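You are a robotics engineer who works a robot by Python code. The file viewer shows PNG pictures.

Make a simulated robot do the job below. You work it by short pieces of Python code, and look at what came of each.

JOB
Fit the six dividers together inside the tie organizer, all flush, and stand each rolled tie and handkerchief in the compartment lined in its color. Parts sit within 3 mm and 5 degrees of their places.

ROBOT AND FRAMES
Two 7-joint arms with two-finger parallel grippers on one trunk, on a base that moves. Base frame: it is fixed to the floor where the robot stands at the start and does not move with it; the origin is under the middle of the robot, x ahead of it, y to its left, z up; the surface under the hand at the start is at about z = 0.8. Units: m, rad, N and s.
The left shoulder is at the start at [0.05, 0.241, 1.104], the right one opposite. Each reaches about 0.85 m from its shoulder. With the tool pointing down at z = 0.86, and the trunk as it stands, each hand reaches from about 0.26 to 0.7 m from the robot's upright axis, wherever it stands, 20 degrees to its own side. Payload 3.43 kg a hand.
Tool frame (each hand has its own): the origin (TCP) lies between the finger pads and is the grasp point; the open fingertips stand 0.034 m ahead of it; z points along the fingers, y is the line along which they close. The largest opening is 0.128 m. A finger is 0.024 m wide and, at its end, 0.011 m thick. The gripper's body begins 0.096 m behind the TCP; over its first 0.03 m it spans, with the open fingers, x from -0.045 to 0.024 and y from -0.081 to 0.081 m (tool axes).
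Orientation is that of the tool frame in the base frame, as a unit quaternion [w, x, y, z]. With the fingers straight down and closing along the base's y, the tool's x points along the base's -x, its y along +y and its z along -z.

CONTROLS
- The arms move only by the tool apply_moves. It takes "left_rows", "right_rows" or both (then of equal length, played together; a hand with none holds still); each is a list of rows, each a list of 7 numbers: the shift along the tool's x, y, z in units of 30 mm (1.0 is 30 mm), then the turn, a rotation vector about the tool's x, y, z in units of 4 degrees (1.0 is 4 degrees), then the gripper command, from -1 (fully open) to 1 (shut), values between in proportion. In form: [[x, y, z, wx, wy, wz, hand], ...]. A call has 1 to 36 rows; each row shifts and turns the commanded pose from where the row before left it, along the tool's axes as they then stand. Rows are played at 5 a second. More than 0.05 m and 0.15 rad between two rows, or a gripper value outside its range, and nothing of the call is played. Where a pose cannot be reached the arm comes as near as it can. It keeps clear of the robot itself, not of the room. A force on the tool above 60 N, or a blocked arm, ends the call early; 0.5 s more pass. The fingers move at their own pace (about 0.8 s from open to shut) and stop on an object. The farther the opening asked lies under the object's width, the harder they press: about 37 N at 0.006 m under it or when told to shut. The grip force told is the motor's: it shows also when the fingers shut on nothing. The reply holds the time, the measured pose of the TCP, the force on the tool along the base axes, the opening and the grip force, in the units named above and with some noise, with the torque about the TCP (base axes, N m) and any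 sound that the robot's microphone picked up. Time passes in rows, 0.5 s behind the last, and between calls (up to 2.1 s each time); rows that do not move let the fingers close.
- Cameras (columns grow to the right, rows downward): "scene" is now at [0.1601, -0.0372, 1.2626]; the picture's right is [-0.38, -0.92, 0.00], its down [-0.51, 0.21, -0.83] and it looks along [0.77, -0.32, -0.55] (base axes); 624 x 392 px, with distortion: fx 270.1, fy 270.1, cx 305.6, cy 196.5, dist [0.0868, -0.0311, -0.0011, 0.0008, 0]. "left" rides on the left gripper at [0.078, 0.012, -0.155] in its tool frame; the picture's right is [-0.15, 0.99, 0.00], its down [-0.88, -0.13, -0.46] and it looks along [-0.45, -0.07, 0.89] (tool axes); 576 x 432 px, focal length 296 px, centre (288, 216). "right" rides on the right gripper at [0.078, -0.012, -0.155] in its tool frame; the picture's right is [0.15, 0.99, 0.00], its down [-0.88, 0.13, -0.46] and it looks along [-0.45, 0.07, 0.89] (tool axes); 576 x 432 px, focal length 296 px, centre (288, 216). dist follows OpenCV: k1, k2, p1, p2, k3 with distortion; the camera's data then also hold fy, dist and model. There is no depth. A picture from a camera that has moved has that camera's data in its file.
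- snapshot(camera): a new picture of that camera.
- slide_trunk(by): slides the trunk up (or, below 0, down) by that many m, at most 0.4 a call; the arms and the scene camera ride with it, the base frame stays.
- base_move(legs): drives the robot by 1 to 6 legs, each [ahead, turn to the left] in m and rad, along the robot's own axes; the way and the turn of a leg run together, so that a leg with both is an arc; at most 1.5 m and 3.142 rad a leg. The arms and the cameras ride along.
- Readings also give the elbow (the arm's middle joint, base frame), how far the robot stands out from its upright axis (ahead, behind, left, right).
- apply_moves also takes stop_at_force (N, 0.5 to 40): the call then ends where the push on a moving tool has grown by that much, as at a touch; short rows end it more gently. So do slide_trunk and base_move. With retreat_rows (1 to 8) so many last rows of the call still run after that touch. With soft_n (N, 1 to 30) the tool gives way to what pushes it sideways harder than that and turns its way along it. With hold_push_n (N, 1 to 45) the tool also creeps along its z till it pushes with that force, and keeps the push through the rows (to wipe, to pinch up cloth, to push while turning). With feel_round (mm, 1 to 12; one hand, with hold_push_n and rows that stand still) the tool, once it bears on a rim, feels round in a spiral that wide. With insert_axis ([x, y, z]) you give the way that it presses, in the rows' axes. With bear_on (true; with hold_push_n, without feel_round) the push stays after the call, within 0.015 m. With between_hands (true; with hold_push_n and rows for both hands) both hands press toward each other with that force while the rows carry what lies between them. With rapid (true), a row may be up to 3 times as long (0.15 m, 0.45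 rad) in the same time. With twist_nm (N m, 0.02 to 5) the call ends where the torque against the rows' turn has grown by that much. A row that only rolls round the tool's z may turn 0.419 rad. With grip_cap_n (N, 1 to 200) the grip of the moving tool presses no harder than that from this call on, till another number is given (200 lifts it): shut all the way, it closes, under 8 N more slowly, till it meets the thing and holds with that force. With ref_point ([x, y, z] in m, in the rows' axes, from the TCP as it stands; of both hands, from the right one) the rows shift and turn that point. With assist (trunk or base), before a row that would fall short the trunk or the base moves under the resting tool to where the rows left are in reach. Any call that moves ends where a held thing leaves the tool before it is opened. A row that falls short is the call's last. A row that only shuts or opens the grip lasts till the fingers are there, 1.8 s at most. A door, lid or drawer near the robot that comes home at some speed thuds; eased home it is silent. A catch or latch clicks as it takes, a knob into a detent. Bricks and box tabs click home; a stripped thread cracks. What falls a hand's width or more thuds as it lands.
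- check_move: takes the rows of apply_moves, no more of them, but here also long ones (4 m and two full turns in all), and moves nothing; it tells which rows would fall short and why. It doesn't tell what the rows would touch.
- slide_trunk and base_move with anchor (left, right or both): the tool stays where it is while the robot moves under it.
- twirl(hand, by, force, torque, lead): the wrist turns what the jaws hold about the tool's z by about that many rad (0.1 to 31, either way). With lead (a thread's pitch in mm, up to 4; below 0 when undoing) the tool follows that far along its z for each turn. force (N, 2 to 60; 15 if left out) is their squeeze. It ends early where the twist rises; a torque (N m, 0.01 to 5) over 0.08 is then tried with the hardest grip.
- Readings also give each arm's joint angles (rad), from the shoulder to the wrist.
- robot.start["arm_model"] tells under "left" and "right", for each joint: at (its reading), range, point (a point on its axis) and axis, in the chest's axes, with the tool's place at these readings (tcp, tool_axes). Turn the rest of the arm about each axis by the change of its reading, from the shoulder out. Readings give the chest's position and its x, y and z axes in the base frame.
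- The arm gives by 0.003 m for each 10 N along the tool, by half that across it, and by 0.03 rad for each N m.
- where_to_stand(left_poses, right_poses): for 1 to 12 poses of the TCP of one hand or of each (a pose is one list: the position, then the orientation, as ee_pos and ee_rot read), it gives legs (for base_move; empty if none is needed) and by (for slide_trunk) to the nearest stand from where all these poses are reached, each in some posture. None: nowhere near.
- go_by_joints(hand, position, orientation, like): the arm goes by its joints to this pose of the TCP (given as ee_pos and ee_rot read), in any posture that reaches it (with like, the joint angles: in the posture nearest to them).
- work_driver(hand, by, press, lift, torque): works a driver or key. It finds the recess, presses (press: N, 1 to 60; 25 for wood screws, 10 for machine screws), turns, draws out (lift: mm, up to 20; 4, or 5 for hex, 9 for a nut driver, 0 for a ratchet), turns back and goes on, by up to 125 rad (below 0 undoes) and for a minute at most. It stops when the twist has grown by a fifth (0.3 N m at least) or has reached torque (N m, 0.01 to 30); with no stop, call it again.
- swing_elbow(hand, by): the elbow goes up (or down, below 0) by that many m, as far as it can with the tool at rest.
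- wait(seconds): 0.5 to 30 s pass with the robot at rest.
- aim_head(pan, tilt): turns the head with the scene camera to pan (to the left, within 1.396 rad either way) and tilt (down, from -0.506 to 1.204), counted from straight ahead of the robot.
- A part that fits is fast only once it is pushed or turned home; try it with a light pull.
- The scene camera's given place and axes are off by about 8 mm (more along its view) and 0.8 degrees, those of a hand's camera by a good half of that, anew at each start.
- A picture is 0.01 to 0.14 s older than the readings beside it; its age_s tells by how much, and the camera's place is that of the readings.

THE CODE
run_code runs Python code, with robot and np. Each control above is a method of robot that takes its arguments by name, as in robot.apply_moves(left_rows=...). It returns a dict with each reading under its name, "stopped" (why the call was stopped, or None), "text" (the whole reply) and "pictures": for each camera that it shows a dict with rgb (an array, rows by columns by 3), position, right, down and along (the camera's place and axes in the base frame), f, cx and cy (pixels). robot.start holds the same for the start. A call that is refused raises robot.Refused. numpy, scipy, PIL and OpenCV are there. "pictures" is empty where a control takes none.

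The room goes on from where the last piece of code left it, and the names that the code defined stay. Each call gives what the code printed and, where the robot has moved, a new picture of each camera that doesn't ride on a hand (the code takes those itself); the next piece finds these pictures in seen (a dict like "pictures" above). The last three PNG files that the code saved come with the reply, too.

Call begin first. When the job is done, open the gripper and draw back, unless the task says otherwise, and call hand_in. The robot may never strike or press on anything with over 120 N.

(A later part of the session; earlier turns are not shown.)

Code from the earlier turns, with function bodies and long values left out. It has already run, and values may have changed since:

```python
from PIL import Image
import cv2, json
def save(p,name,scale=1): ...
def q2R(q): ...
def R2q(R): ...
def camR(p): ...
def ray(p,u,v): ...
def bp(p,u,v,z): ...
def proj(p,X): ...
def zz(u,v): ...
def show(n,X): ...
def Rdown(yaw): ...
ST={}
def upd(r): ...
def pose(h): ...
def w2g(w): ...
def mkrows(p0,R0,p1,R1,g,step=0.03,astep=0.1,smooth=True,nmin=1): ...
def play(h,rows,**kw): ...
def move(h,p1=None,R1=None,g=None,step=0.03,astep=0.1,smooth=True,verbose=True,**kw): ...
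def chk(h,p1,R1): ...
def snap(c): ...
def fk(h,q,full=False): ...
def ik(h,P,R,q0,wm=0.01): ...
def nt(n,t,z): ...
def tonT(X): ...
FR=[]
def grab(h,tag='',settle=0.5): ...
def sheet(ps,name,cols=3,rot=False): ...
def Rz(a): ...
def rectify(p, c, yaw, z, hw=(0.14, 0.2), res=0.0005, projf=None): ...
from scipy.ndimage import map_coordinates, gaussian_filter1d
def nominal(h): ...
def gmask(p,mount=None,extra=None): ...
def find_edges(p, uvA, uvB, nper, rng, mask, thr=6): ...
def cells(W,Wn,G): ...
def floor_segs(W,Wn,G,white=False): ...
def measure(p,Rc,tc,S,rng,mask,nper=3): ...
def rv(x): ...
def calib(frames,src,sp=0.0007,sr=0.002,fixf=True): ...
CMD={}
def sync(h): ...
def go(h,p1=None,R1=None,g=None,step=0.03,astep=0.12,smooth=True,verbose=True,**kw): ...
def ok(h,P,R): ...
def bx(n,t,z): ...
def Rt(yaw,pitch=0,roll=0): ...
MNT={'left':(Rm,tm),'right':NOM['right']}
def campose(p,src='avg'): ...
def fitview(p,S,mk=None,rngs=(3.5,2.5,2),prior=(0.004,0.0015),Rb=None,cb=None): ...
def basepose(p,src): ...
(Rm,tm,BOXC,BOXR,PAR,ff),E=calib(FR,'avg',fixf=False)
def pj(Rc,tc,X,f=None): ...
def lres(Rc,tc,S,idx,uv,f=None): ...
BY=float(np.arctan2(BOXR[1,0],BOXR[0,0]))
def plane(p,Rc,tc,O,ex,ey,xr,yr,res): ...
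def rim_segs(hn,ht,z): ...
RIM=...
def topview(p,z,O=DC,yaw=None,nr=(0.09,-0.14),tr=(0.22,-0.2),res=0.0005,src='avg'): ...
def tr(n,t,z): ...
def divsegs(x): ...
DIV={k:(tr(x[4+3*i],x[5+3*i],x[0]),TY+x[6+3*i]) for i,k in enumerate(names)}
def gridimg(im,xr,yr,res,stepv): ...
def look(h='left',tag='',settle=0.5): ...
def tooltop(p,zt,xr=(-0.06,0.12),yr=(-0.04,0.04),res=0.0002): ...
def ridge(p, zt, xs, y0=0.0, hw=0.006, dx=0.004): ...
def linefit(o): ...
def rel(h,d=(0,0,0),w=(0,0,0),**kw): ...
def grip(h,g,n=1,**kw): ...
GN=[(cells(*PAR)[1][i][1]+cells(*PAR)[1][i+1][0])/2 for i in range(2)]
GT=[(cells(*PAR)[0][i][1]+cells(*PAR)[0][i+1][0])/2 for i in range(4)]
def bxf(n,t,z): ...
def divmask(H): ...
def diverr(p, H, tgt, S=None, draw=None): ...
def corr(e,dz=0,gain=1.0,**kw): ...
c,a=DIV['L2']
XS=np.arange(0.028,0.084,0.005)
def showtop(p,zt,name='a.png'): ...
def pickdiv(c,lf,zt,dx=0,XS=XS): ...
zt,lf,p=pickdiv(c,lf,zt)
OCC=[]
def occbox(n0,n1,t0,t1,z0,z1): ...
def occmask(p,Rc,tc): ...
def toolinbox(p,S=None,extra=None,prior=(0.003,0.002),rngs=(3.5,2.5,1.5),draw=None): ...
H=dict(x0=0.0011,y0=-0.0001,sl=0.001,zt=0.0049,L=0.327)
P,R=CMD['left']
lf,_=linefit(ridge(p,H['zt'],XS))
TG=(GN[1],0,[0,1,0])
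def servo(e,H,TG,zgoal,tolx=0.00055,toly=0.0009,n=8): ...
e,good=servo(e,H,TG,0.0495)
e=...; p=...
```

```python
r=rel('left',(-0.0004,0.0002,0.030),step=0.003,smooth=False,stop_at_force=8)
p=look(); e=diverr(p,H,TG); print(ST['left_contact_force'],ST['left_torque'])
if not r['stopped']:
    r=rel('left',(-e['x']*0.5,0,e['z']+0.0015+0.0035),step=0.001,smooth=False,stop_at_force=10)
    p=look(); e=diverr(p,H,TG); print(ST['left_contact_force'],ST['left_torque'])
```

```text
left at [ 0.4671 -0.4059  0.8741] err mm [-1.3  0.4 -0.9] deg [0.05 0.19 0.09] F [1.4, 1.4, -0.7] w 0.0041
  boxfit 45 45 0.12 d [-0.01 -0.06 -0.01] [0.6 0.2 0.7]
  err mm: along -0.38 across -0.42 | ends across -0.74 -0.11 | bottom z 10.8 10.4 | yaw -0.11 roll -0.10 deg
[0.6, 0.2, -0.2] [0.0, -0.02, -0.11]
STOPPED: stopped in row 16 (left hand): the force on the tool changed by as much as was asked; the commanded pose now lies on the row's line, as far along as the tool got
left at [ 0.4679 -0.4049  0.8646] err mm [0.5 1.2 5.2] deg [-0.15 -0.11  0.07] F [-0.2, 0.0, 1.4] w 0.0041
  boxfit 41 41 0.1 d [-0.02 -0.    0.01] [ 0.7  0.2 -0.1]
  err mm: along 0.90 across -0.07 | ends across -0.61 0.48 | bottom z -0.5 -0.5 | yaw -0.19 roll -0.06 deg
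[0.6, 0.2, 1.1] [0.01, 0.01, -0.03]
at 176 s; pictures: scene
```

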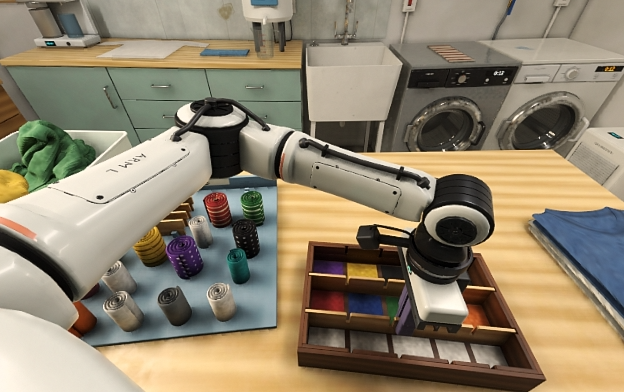

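```python
rel('left',(-0.0005,0,0)); p=look(); e=diverr(p,H,TG)
grip('left',w2g(0.019),2)
rel('left',(0,0,-0.05),step=0.012)
OCC.append(occbox(GN[1]-.0025,GN[1]+.0025,-0.16,0.16,0,0.047))
look()
go('left',bxf(0.02,0.0,0.19),Rdown(BY)); p=look('left','afterL2'); toolinbox(p)
Image.fromarray(plane(p,p['Rcb'],p['tcb'],[0,0,RIM[2]],[0,1,0],[1,0,0],(0.19,-0.19),(0.125,-0.125),0.00025)).save('b.png')
# short divider S4: camera on its right (wide) end; grip 15 mm toward the camera from the middle
c,a=DIV['S4']; Rg=Rdown(a+np.pi/2); OFF=0.015
go('left',[0.75,-0.2,0.99],Rdown(BY+0.8),step=0.035)
go('left',c+Rg[:,0]*OFF+[0,0,0.11],Rg)
look()
go('left',c+Rg[:,0]*OFF+[0,0,0.048],Rg,step=0.02)
p=look(); print(CMD['left'][0])
zt=CMD['left'][0][2]-c[2]
XS2=np.arange(0.026,0.080,0.005)
lf,_=linefit(ridge(p,zt,XS2)); print(lf); showtop(p,zt)
```

```text
left at [ 0.4679 -0.4049  0.8646] err mm [-0.2  0.8 -0. ] deg [-0.04 -0.05  0.01] F [-0.5, 0.4, 0.1] w 0.0041
  boxfit 41 41 0.11 d [-0.02 -0.01  0.01] [ 0.6  0.3 -0.2]
  err mm: along 0.90 across -0.08 | ends across -0.62 0.47 | bottom z -0.5 -0.5 | yaw -0.19 roll -0.05 deg
grip w 0.0189 F 0.0 [-0.9, -0.4, -0.4] [0.02, -0.01, 0.02]
left at [ 0.469  -0.407   0.9126] err mm [ 0.6 -1.7 -2. ] deg [-0.    0.11  0.01] F [-0.5, -0.5, -0.6] w 0.0189
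left at [ 0.5244 -0.4312  1.0039] err mm [-1.8  1.3  1.8] deg [-0.15  0.39 -0.2 ] F [-0.8, 0.9, 0.0] w 0.0189
  boxfit 71 71 0.11 d [ 0.02 -0.06 -0.13] [-0.1  0.  -0.4]
left at [ 0.748  -0.1997  0.9906] err mm [-2.   0.3  0.6] deg [ 0.27 -0.19  0.01] F [0.4, -0.6, -0.7] w 0.0189
left at [0.8694 0.0177 0.9696] err mm [0.6 1.8 2.5] deg [ 0.    0.   -0.01] F [-0.6, -0.7, 0.5] w 0.0189
left at [0.8688 0.0183 0.906 ] err mm [0.  2.4 0.9] deg [ 0.    0.   -0.01] F [-0.5, -0.3, 0.3] w 0.0189
[0.8693 0.0182 0.906 ]
[-0.0002 -0.0018]
at 192 s; pictures: scene, b.png, a.png
```

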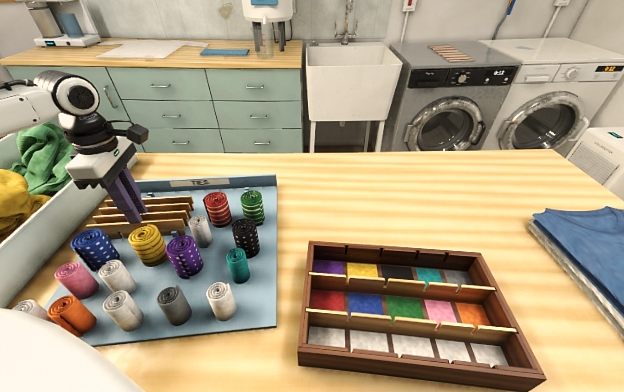

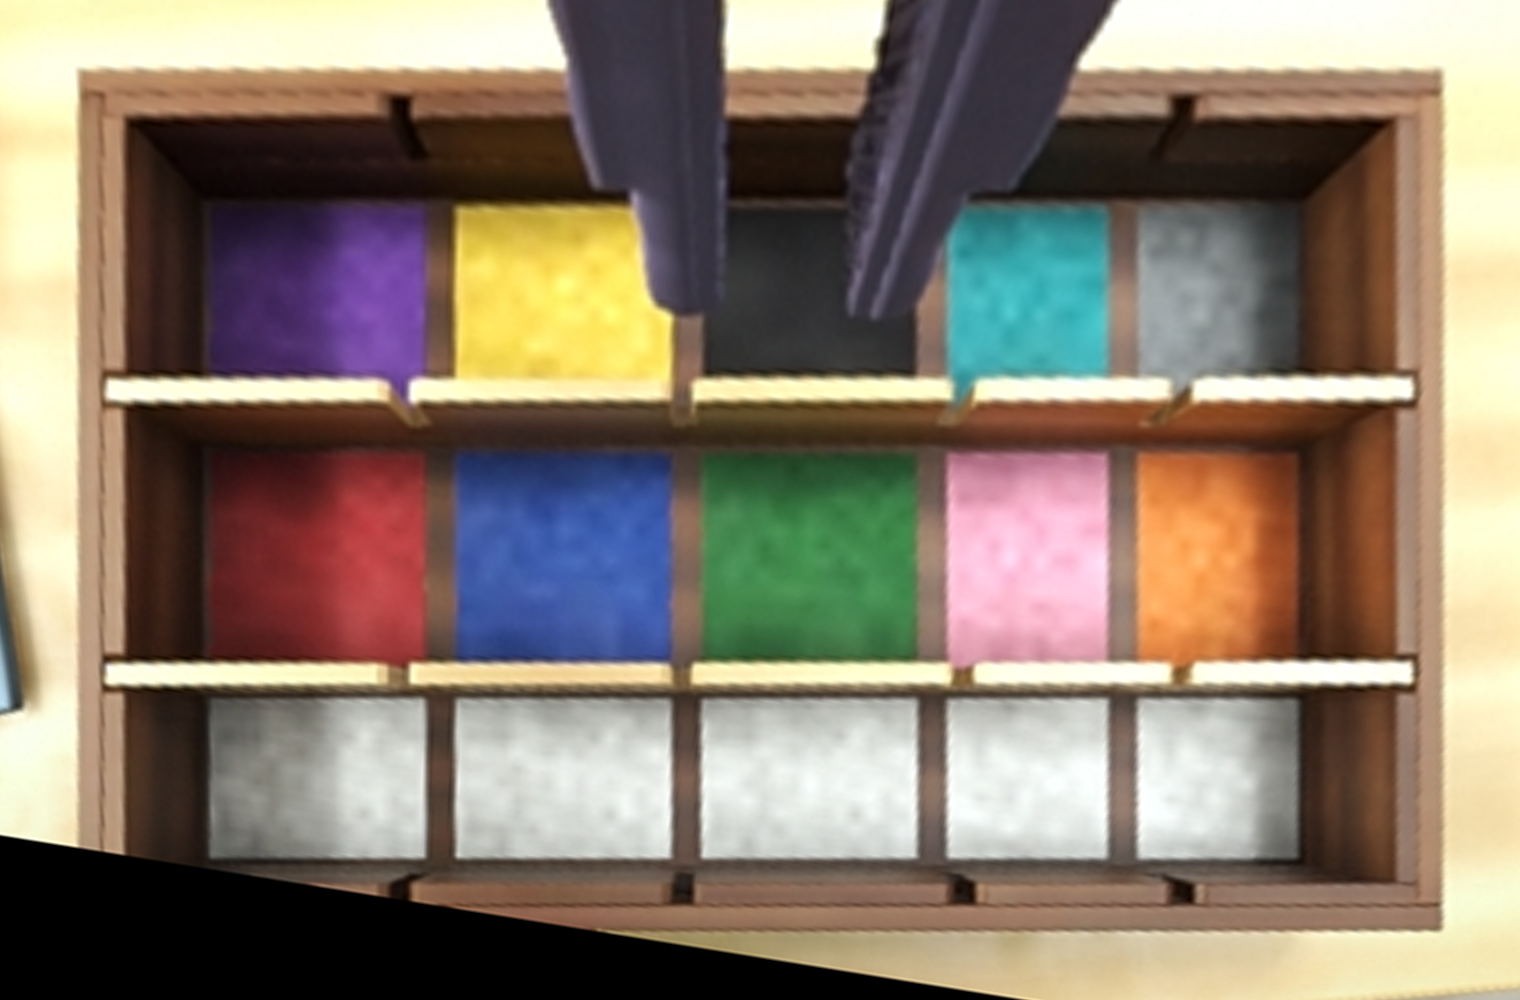

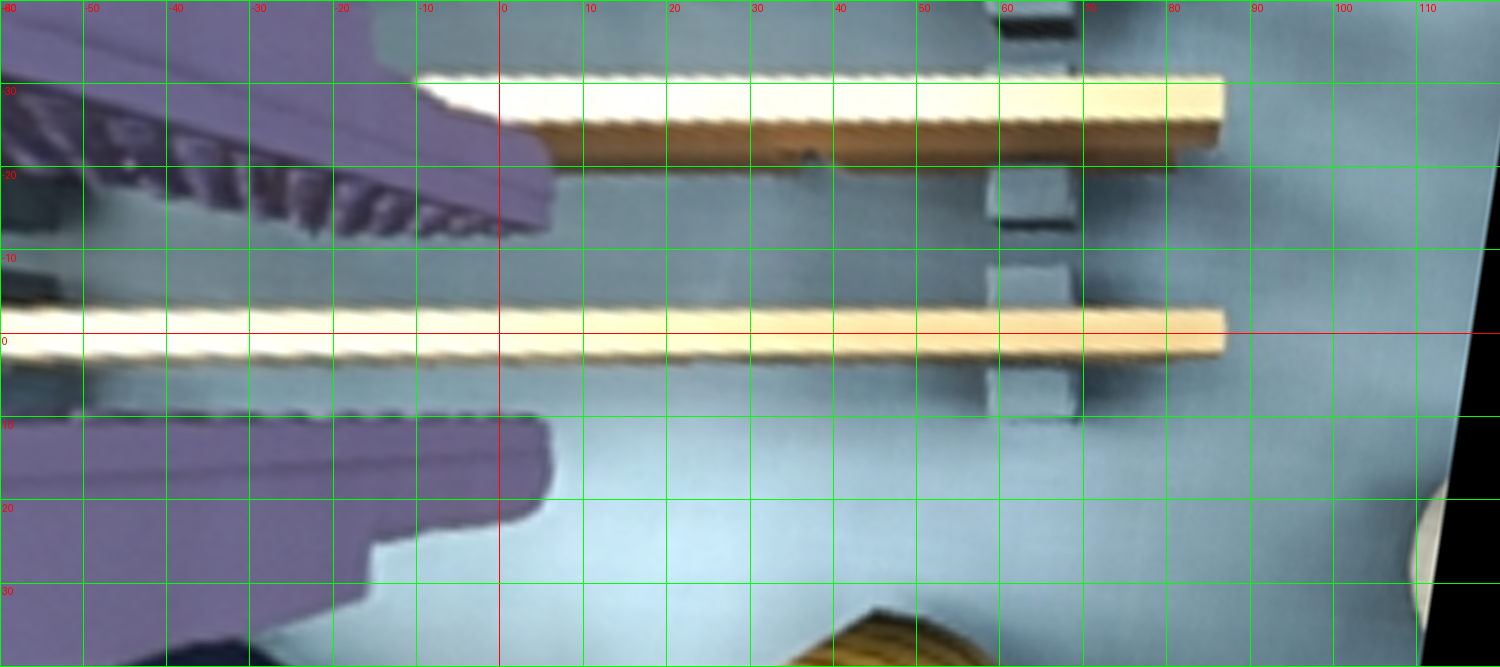

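```python
def endx(p,zt,y0=0,xr=(0.075,0.106)):
    res=0.00005
    im=tooltop(p,zt,xr,(y0-0.0015,y0+0.0015),res).astype(float)
    pr=(im[...,0]-0.5*im[...,2]).mean(0); g=-gaussian_filter1d(pr,5,order=1); xs=xr[0]+np.arange(len(pr))*res
    k=np.argmax(g); a=np.arange(max(0,k-16),min(len(g),k+17)); w=np.clip(g[a]-0.5*g[k],0,None); return w@xs[a]/w.sum()
print(endx(p,zt))
zt,lf,p=pickdiv(c,lf,zt,dx=endx(p,zt)-0.097,XS=np.arange(0.026,0.090,0.005))
ex=endx(p,zt); print(ex)
```

```text
0.08699406103800314
left at [0.8704 0.026  0.8625] err mm [-1.8 -1.8 -0.6] deg [0.06 0.19 0.36] F [0.4, -0.3, 0.0] w 0.0189
zt 0.006024601549164399 [0.0001 0.0067]
grip w 0.0041 F 37.6 [-0.3, 0.3, 0.2] [0.01, 0.02, -0.02]
left at [0.8703 0.0259 0.8872] err mm [-0.6  0.4 -1. ] deg [0.02 0.03 0.  ] F [-0.1, -0.4, -0.1] w 0.0041
[-0.      0.0004] [0.6, 0.1, -0.2] [-0.03, 0.0, 0.04]
0.09489837364686048
at 198 s; pictures: scene, a.png
```

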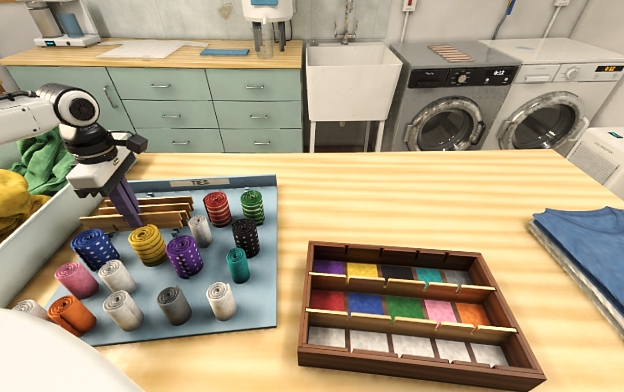

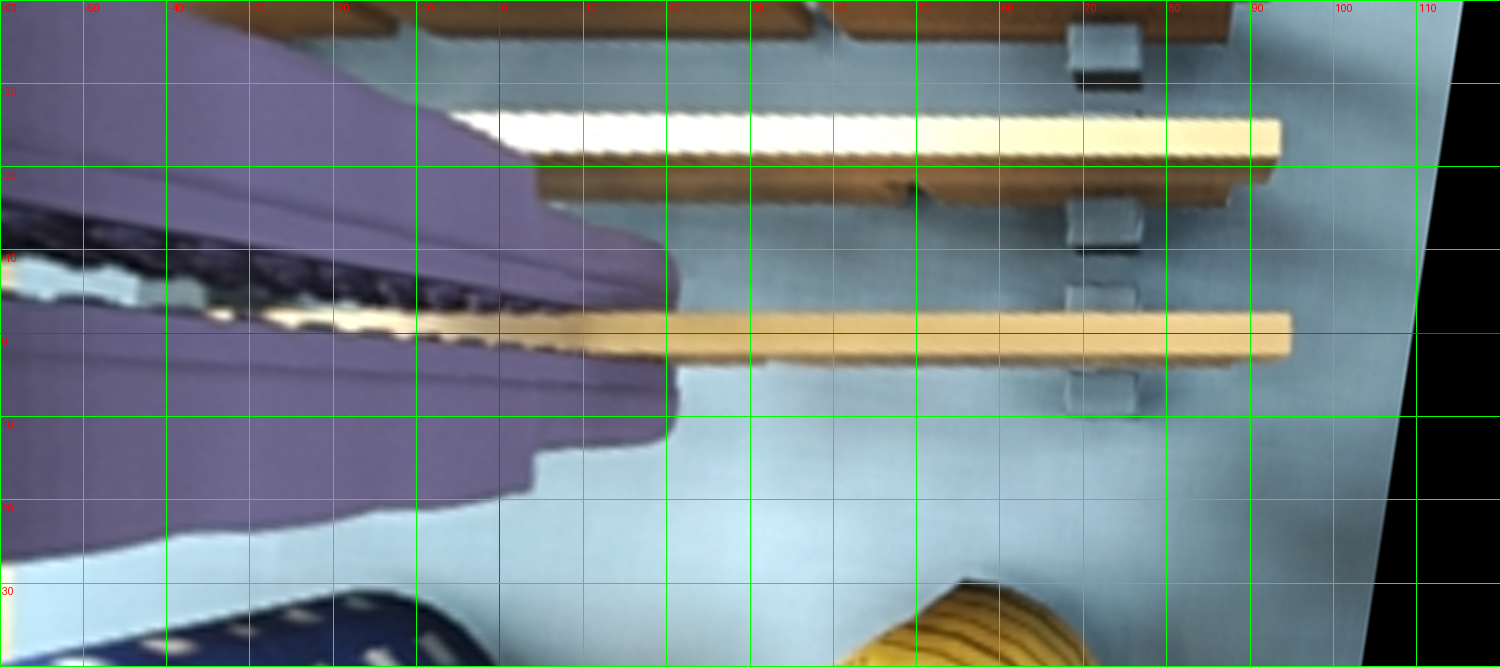

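```python
LS=0.2017
def carry_short(H,j,wide_to_cam):
    P,R=CMD['left']; y0=np.arctan2(-R[1,0],-R[0,0])
    yf=BY-np.pi if wide_to_cam else BY
    sg=1 if wide_to_cam else -1
    go('left',[P[0],P[1],0.975],step=0.02,verbose=False)
    if wide_to_cam:
        go('left',[0.72,-0.25,0.975],Rdown(BY+np.radians(10)),step=0.025,verbose=False)
        go('left',bxf(0.03,GT[j],0.975-BOXC[2]),Rdown(BY-np.radians(100)),step=0.025,verbose=False)
    else:
        go('left',[0.72,-0.25,0.975],Rdown(BY+np.radians(40)),step=0.025,verbose=False)
    go('left',bxf(-sg*H['x0'],GT[j],0.96-BOXC[2]),Rdown(yf),step=0.025)
    look()
    go('left',bxf(-sg*H['x0'],GT[j],0.047+0.048+H['zt']+0.008),Rdown(yf),step=0.015)
    return (0,GT[j],[sg,0,0])
H=dict(x0=ex-LS/2,y0=0.0,sl=0.0005,zt=zt,L=LS)
TG=carry_short(H,1,True)
p=look(); e=diverr(p,H,TG,draw='b.png'); showtop(p,H['zt']); print(endx(p,H['zt']))
```

```text
left at [ 0.5196 -0.4096  0.9586] err mm [-2.4 -0.7 -1.4] deg [ 0.06 -0.25 -0.09] F [0.3, 0.6, 0.2] w 0.0039
left at [ 0.5218 -0.4079  0.92  ] err mm [-0.2  1.  -1.2] deg [ 0.09 -0.14  0.03] F [0.9, 0.2, 0.4] w 0.0039
  boxfit 65 65 0.14 d [ 0.21 -0.43  0.03] [-1.  -1.3  1.7]
  err mm: along 0.26 across -0.16 | ends across -0.07 -0.26 | bottom z 56.5 55.7 | yaw 0.05 roll -0.22 deg
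0.09450049903381927
at 212 s; pictures: scene, b.png, a.png
```

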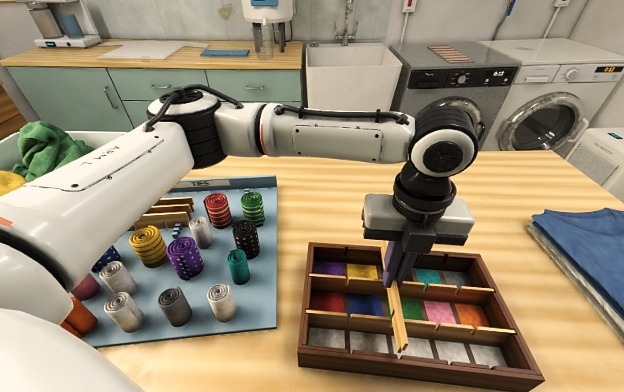

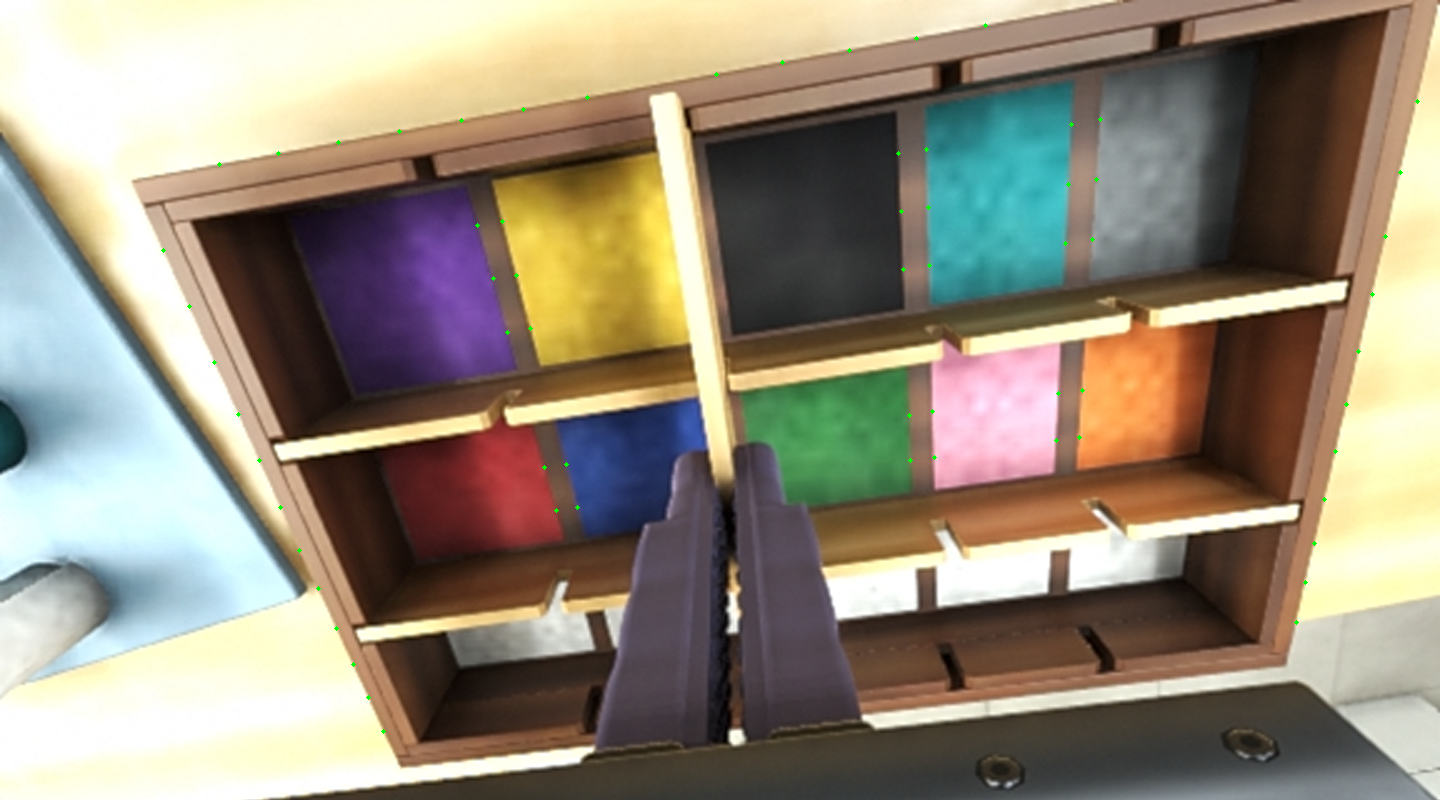

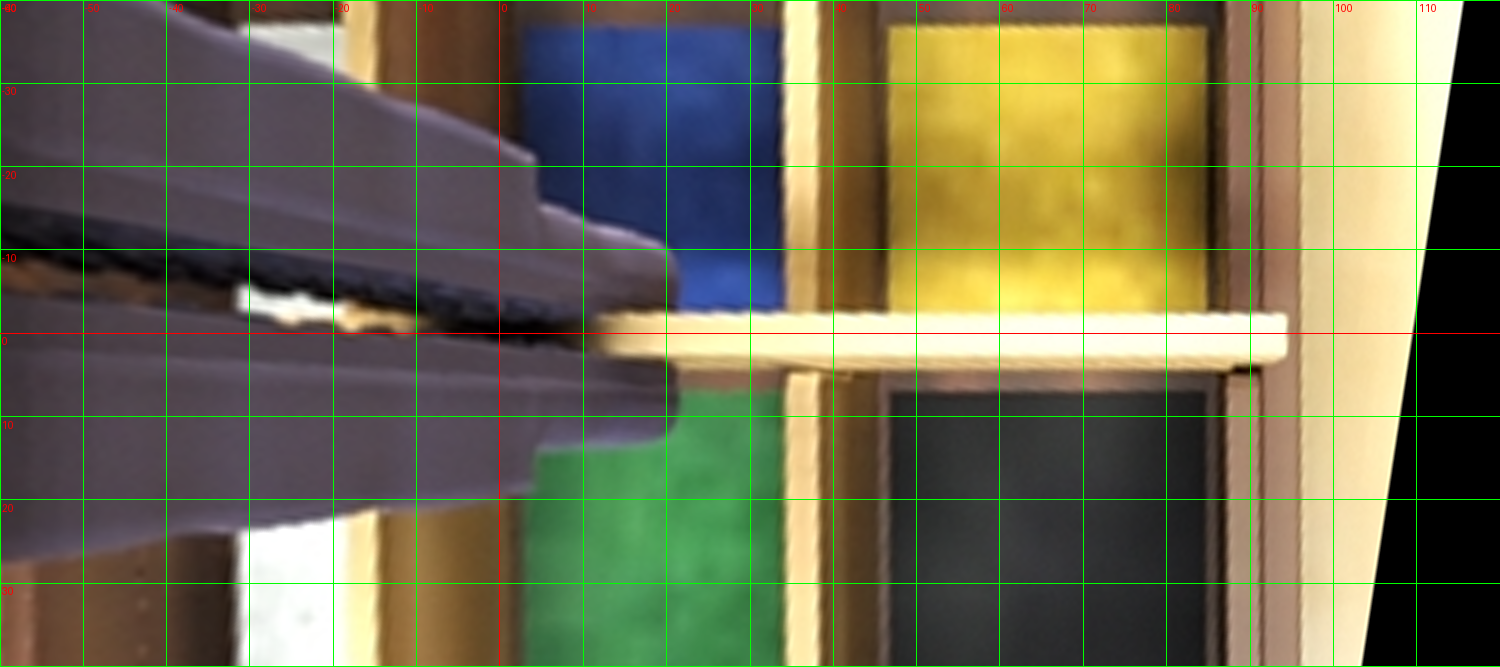

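```python
H['x0']=0.0947-LS/2
def insert_short(H,TG):
    p=look(); e=diverr(p,H,TG)
    e,good=servo(e,H,TG,0.0495,tolx=0.0005,toly=0.0009)
    if not good: print('not aligned'); return False
    r=rel('left',(0,0,0.010),step=0.0012,smooth=False,stop_at_force=5)
    p=look(); e=diverr(p,H,TG); print(ST['left_contact_force'],ST['left_torque'])
    if r['stopped']: return False
    r=rel('left',(-e['x']*0.5,-e['y']*0.5,e['z']-0.027),step=0.002,smooth=False,stop_at_force=6)
    p=look(); e=diverr(p,H,TG); print(ST['left_contact_force'],ST['left_torque'])
    if r['stopped']: return False
    r=rel('left',(-e['x']*0.5,-e['y']*0.5,e['z']-0.012),step=0.0012,smooth=False,stop_at_force=7)
    p=look(); e=diverr(p,H,TG); print(ST['left_contact_force'],ST['left_torque'])
    if r['stopped']: return False
    r=rel('left',(0,0,e['z']+0.005),step=0.001,smooth=False,stop_at_force=10)
    p=look(); e=diverr(p,H,TG); print(ST['left_contact_force'],ST['left_torque'])
    return e['z']<0.001
print(insert_short(H,TG)); save(FR[-1],'a.png',2)
```

```text
boxfit 65 65 0.1 d [ 0.18 -0.03  0.01] [ 0.1 -1.5  1.6]
  err mm: along -0.15 across -0.12 | ends across -0.01 -0.23 | bottom z 55.4 56.3 | yaw 0.06 roll -0.13 deg
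  boxfit 64 64 0.11 d [ 0.12 -0.06 -0.04] [-0.4 -1.1 -0.5]
  err mm: along 0.11 across 0.42 | ends across 0.53 0.31 | bottom z 49.0 49.8 | yaw 0.06 roll -0.14 deg
left at [ 0.5207 -0.4108  0.9063] err mm [-2.  -1.8  0.2] deg [ 0.16  0.03 -0.09] F [-1.9, 1.7, 0.7] w 0.0039
  boxfit 59 59 0.14 d [ 0.08  0.   -0.02] [-0.7 -0.4 -0.2]
  err mm: along -0.31 across 1.21 | ends across 1.32 1.10 | bottom z 38.9 40.2 | yaw 0.06 roll -0.15 deg
[-1.9, 1.8, -0.8] [0.03, 0.07, 0.03]
left at [ 0.5219 -0.4092  0.8928] err mm [-0.8  0.6 -0.5] deg [-0.04  0.01  0.04] F [-0.8, -1.0, -0.2] w 0.0039
  boxfit 54 55 0.13 d [ 0.03 -0.08  0.04] [ 0.  -0.1  0.1]
  err mm: along -0.34 across -0.21 | ends across -0.30 -0.13 | bottom z 26.3 27.3 | yaw -0.05 roll -0.07 deg
[0.2, 0.2, -0.4] [-0.03, 0.01, 0.07]
left at [ 0.522  -0.4087  0.8793] err mm [0.  0.  1.1] deg [ 0.01  0.02 -0.13] F [0.7, -0.4, -0.1] w 0.0039
  boxfit 50 51 0.15 d [ 0.   -0.07  0.08] [-0.3 -1.   0.1]
  err mm: along -0.29 across -0.12 | ends across -0.06 -0.17 | bottom z 13.0 13.9 | yaw 0.03 roll -0.04 deg
[0.1, -0.4, 0.1] [0.0, 0.02, 0.04]
STOPPED: stopped in row 14 (left hand): the force on the tool changed by as much as was asked; the commanded pose now lies on the row's line, as far along as the tool got
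left at [ 0.523  -0.4091  0.8707] err mm [ 0.4 -1.3  9.6] deg [0.1  0.38 0.11] F [-0.5, -0.2, 0.6] w 0.0039
  boxfit 47 47 0.15 d [ 0.01 -0.09  0.04] [-0.4 -0.4 -0.1]
  err mm: along -0.27 across -0.08 | ends across -0.07 -0.08 | bottom z 4.6 5.7 | yaw 0.00 roll -0.02 deg
[0.2, 0.4, 0.1] [0.06, 0.1, 0.02]
False
at 226 s; pictures: scene, a.png
```

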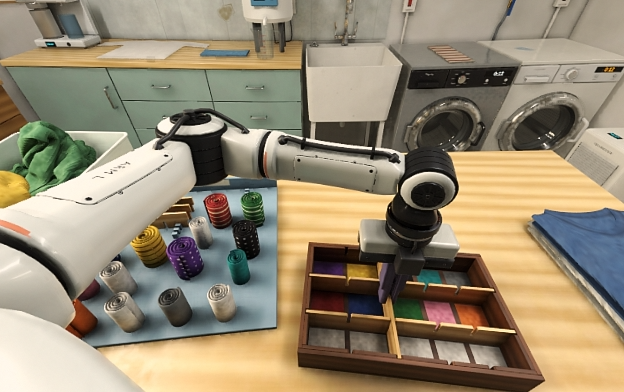

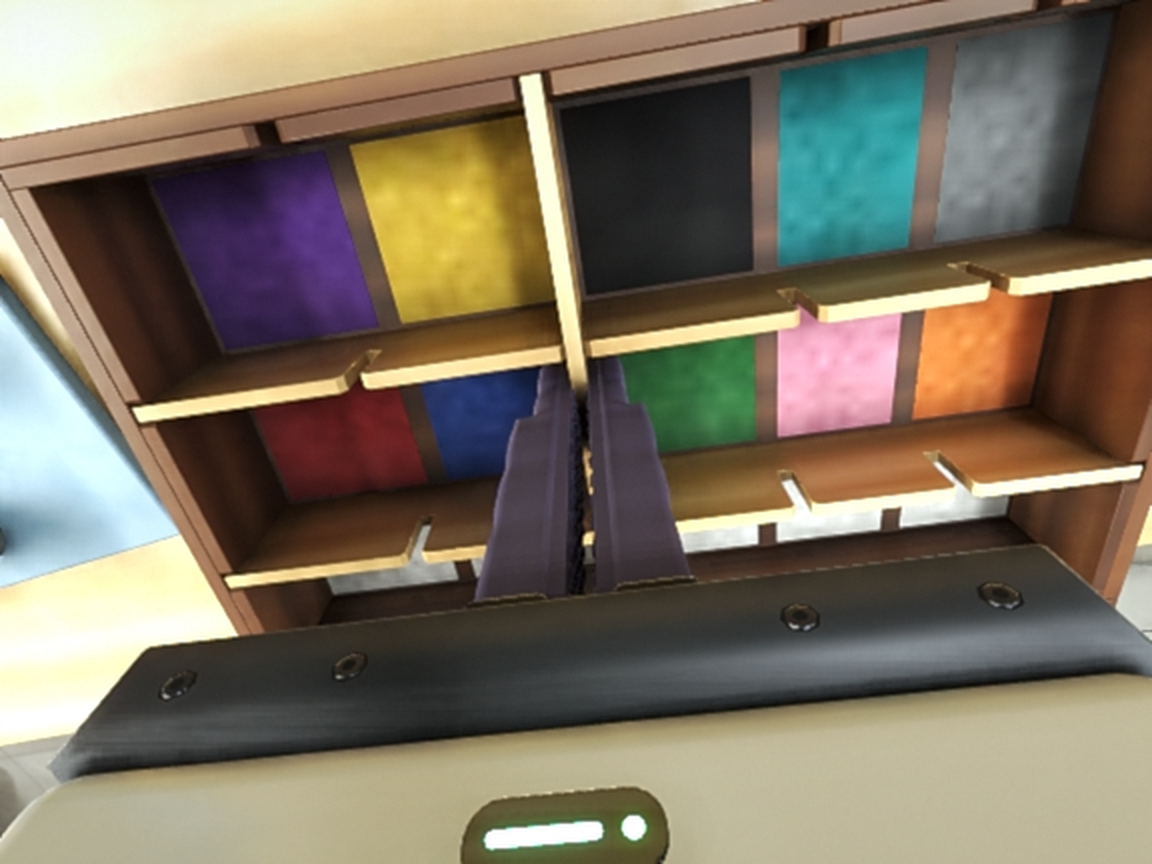

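```python
for i in range(7):
    r=rel('left',(0,0,0.0012),step=0.0012,smooth=False,verbose=False)
    print([l for l in r['text'].split('\n') if 'sound' in l or 'heard' in l])
    p=look(); e=diverr(p,H,TG); print(ST['left_contact_force'],ST['left_torque'],endx(p,H['zt']))
    if ST['left_contact_force'][2]>20 or e['z']<-0.001: break
```

```text
[]
  boxfit 47 47 0.21 d [ 0.01 -0.01 -0.05] [ 0.6 -0.1  1.3]
  err mm: along -0.98 across -0.06 | ends across -0.05 -0.06 | bottom z 3.7 5.7 | yaw 0.00 roll 0.04 deg
[1.4, 0.1, 4.3] [0.15, 0.28, -0.01] 0.09452570585050458
[]
  boxfit 47 48 0.17 d [ 0.01 -0.1  -0.04] [ 0.4 -0.2  1.5]
  err mm: along -0.96 across 0.01 | ends across 0.02 0.01 | bottom z 3.7 5.7 | yaw 0.00 roll -0.00 deg
[1.8, 0.3, 6.2] [0.2, 0.25, -0.04] 0.09452391847977429
[]
  boxfit 47 48 0.17 d [ 0.05 -0.04 -0.04] [ 0.6 -0.3  1.3]
  err mm: along -0.96 across 0.05 | ends across 0.05 0.05 | bottom z 3.7 5.6 | yaw 0.00 roll -0.00 deg
[1.4, 1.5, 8.6] [0.21, 0.22, 0.01] 0.09450506690916836
[]
  boxfit 47 48 0.15 d [ 0.04 -0.07 -0.04] [ 0.3 -0.4  0.8]
  err mm: along -0.95 across 0.03 | ends across 0.05 0.02 | bottom z 3.7 5.5 | yaw 0.01 roll 0.17 deg
[1.5, -0.6, 10.0] [0.2, 0.31, 0.0] 0.09448482678037035
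[]
  boxfit 47 47 0.15 d [ 0.02 -0.1   0.06] [ 0.3 -0.3  0.9]
  err mm: along -0.96 across 0.06 | ends across 0.12 -0.00 | bottom z 3.7 5.6 | yaw 0.03 roll 0.16 deg
[-0.4, 0.5, 11.8] [0.2, 0.24, 0.0] 0.09450289457002414
[]
  boxfit 47 48 0.17 d [-0.07  0.05  0.03] [ 0.   0.2 -0. ]
  err mm: along -0.91 across 0.13 | ends across 0.20 0.07 | bottom z 3.6 5.5 | yaw 0.04 roll 0.05 deg
[-0.7, 2.3, 13.5] [0.26, 0.23, 0.02] 0.09447356203318263
[]
  boxfit 47 48 0.17 d [-0.08  0.03  0.02] [-0.   0.2 -0. ]
  err mm: along -0.88 across 0.18 | ends across 0.25 0.10 | bottom z 3.7 5.4 | yaw 0.04 roll 0.06 deg
[0.6, 3.1, 14.6] [0.26, 0.21, 0.02] 0.09447882007724753
at 232 s; pictures: scene
```

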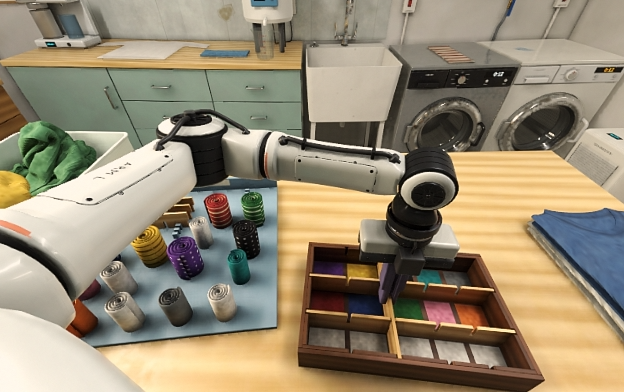

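```python
ims=[]
pp=[q for q in FR if q['tag']=='div']
for k,q in [('L1',pp[1]),('L2',pp[1]),('L2',pp[6])]:
    c,a=DIV[k]; Rc,tc=campose(q); sg=np.sign((tc-c)@Rz(a)[:,0])
    ims.append(gridimg(plane(q,Rc,tc,c+sg*0.0025*Rz(a)[:,0],Rz(a)[:,1],[0,0,1],(0.17,-0.17),(0.008,-0.058),0.0002),(0.17,-0.17),(0.008,-0.058),0.0002,0.024))
q=[q for q in FR if q['tag']=='box'][20]
ims.append(gridimg(plane(q,q['Rcb'],q['tcb'],[0.0962,0,0.047],[0,1,0],[0,0,1],(0.17,-0.17),(0.008,-0.058),0.0002),(0.17,-0.17),(0.008,-0.058),0.0002,0.024))
ims[-1]=np.clip(ims[-1].astype(float)**0.6*255**0.4,0,255).astype(np.uint8)
sheet(ims,'a.png',cols=1)
S=snap('scene'); Image.fromarray(S['rgb']).crop((330,250,470,380)).resize((1120,1040),Image.LANCZOS).save('b.png')
```

```text
at 232 s; pictures: a.png, b.png
```

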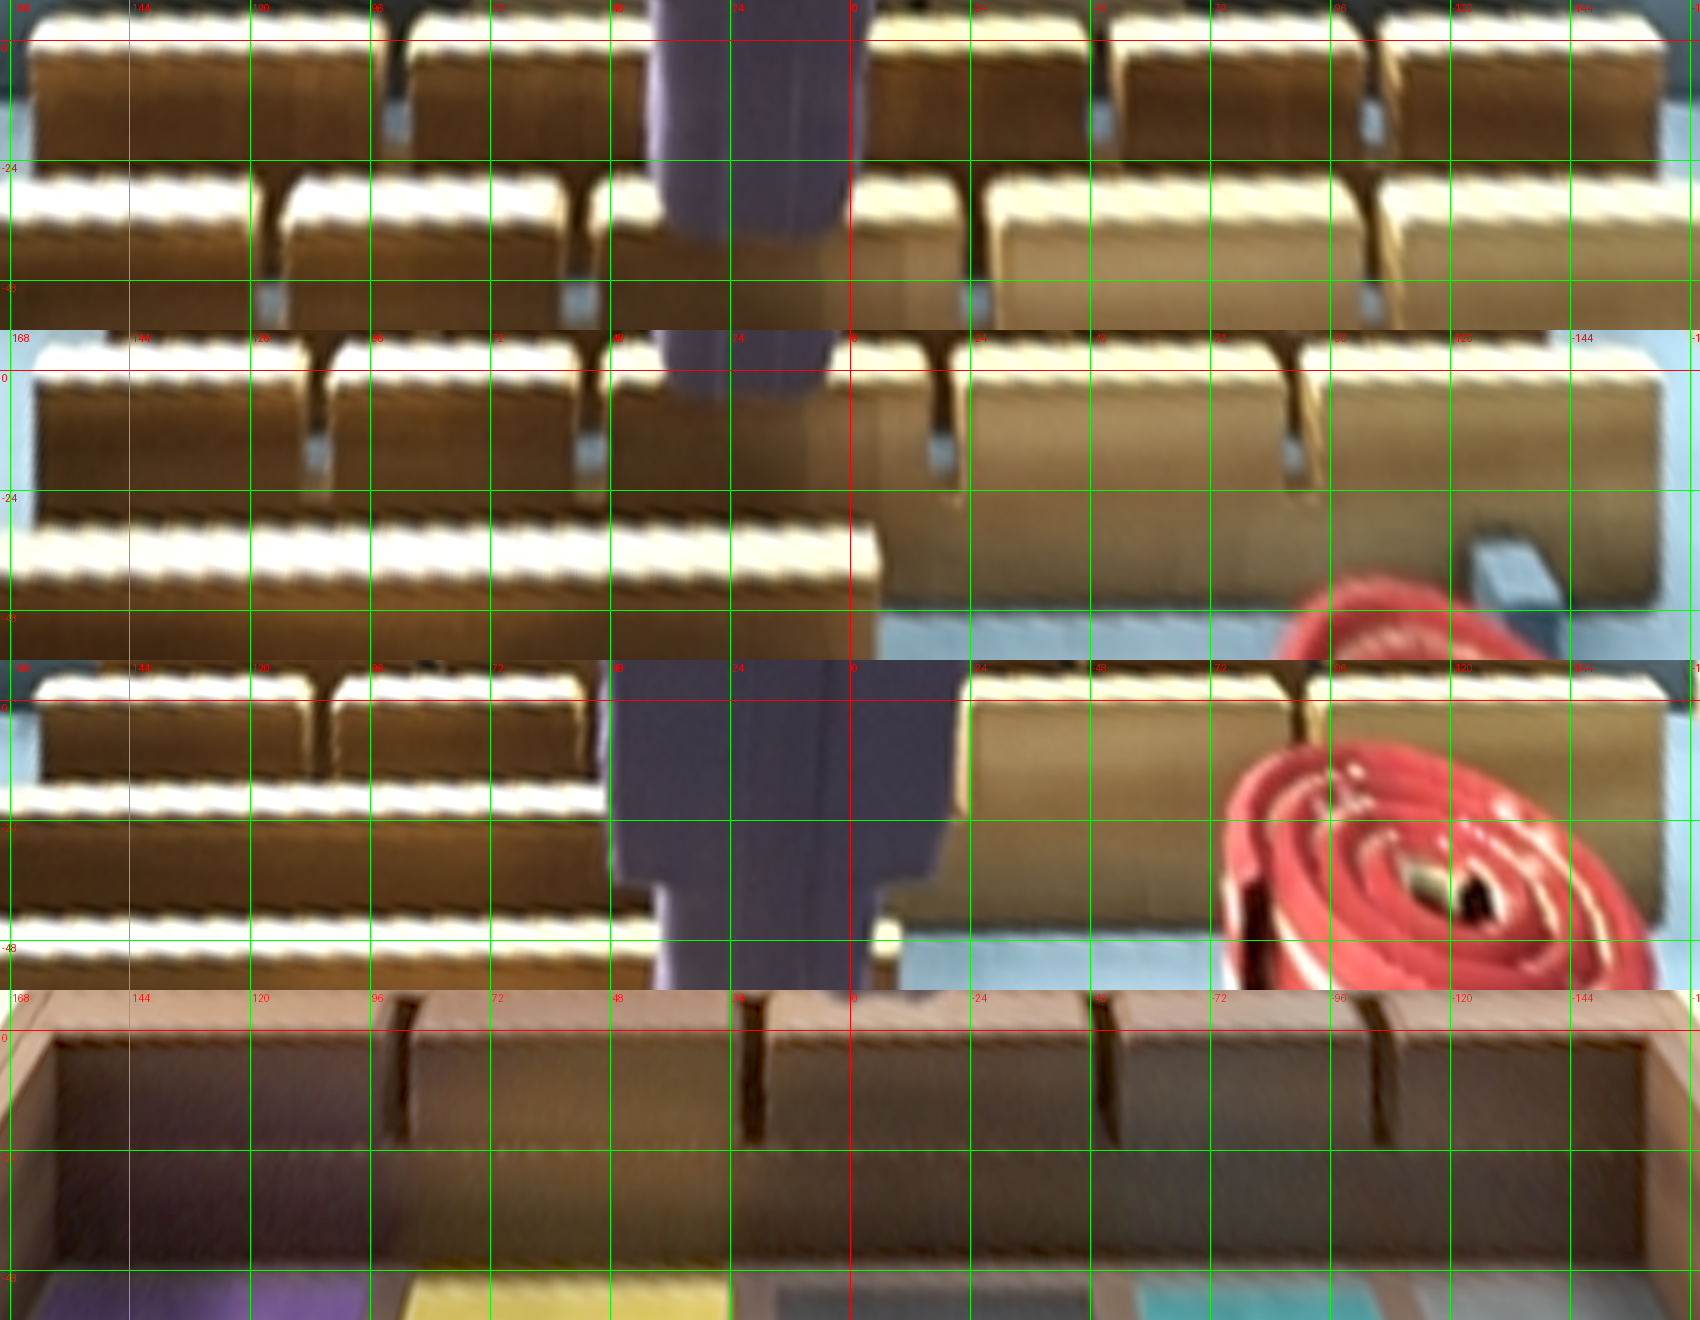

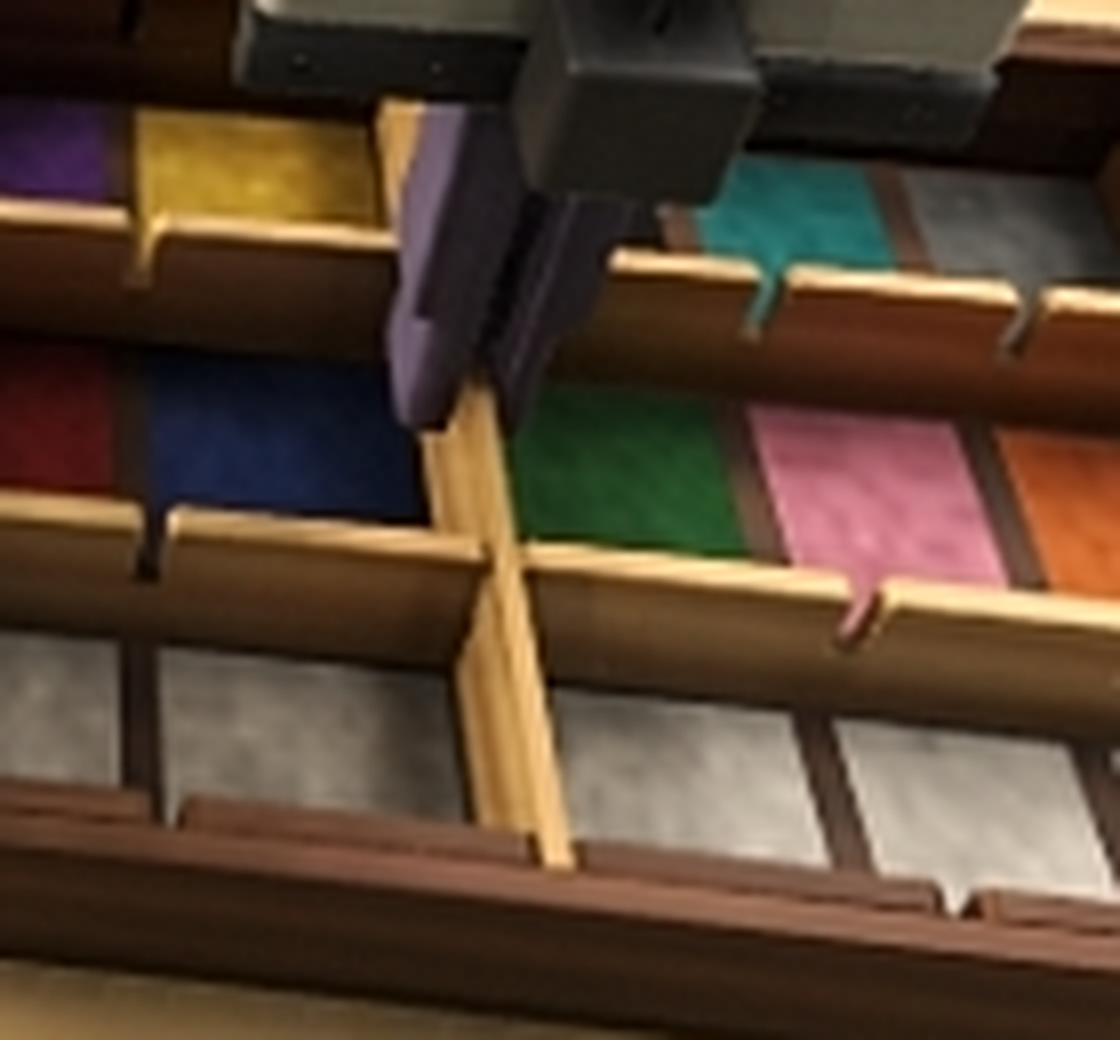

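```python
rel('left',(0,0,-0.007),step=0.003)
grip('left',w2g(0.019),2)
rel('left',(0,0,-0.05),step=0.012)
look()
go('left',bxf(-0.01,0.0,0.13),Rdown(BY-np.radians(135)))
go('left',bxf(-0.008,-0.04,0.10),Rt(BY-np.pi/2,-20),g=1.0); p=look('left','chk1'); toolinbox(p); save(p,'a.png',2.5)
Image.fromarray(gridimg(plane(p,p['Rcb'],p['tcb'],[0,GT[1]+0.0025,0],[1,0,0],[0,0,1],(0.115,-0.115),(0.07,-0.01),0.00015),(0.115,-0.115),(0.07,-0.01),0.00015,0.01)).save('b.png')
```

```text
left at [ 0.521  -0.4084  0.8699] err mm [-0.9  0.6 -7.7] deg [-0.12  0.03  0.07] F [1.2, -2.7, 1.7] w 0.0039
grip w 0.019 F 0.0 [-0.5, 0.7, -0.2] [0.03, -0.03, -0.02]
left at [ 0.5207 -0.4082  0.9183] err mm [-1.6  0.9 -9.3] deg [-0.33 -0.39  0.07] F [0.0, -0.1, 1.0] w 0.019
left at [ 0.4988 -0.4211  0.9415] err mm [-0.3 -1.5 -0.6] deg [ 0.02 -0.11 -0.09] F [0.5, -0.9, -0.4] w 0.019
left at [ 0.4855 -0.4581  0.9125] err mm [ 1.8 -1.6  0.4] deg [ 0.25  0.15 -0.09] F [-1.0, 0.1, -0.4] w 0.0001
  boxfit 49 51 0.13 d [0.01 0.07 0.13] [-1.1 -0.8 -0.1]
at 241 s; pictures: scene, a.png, b.png
```

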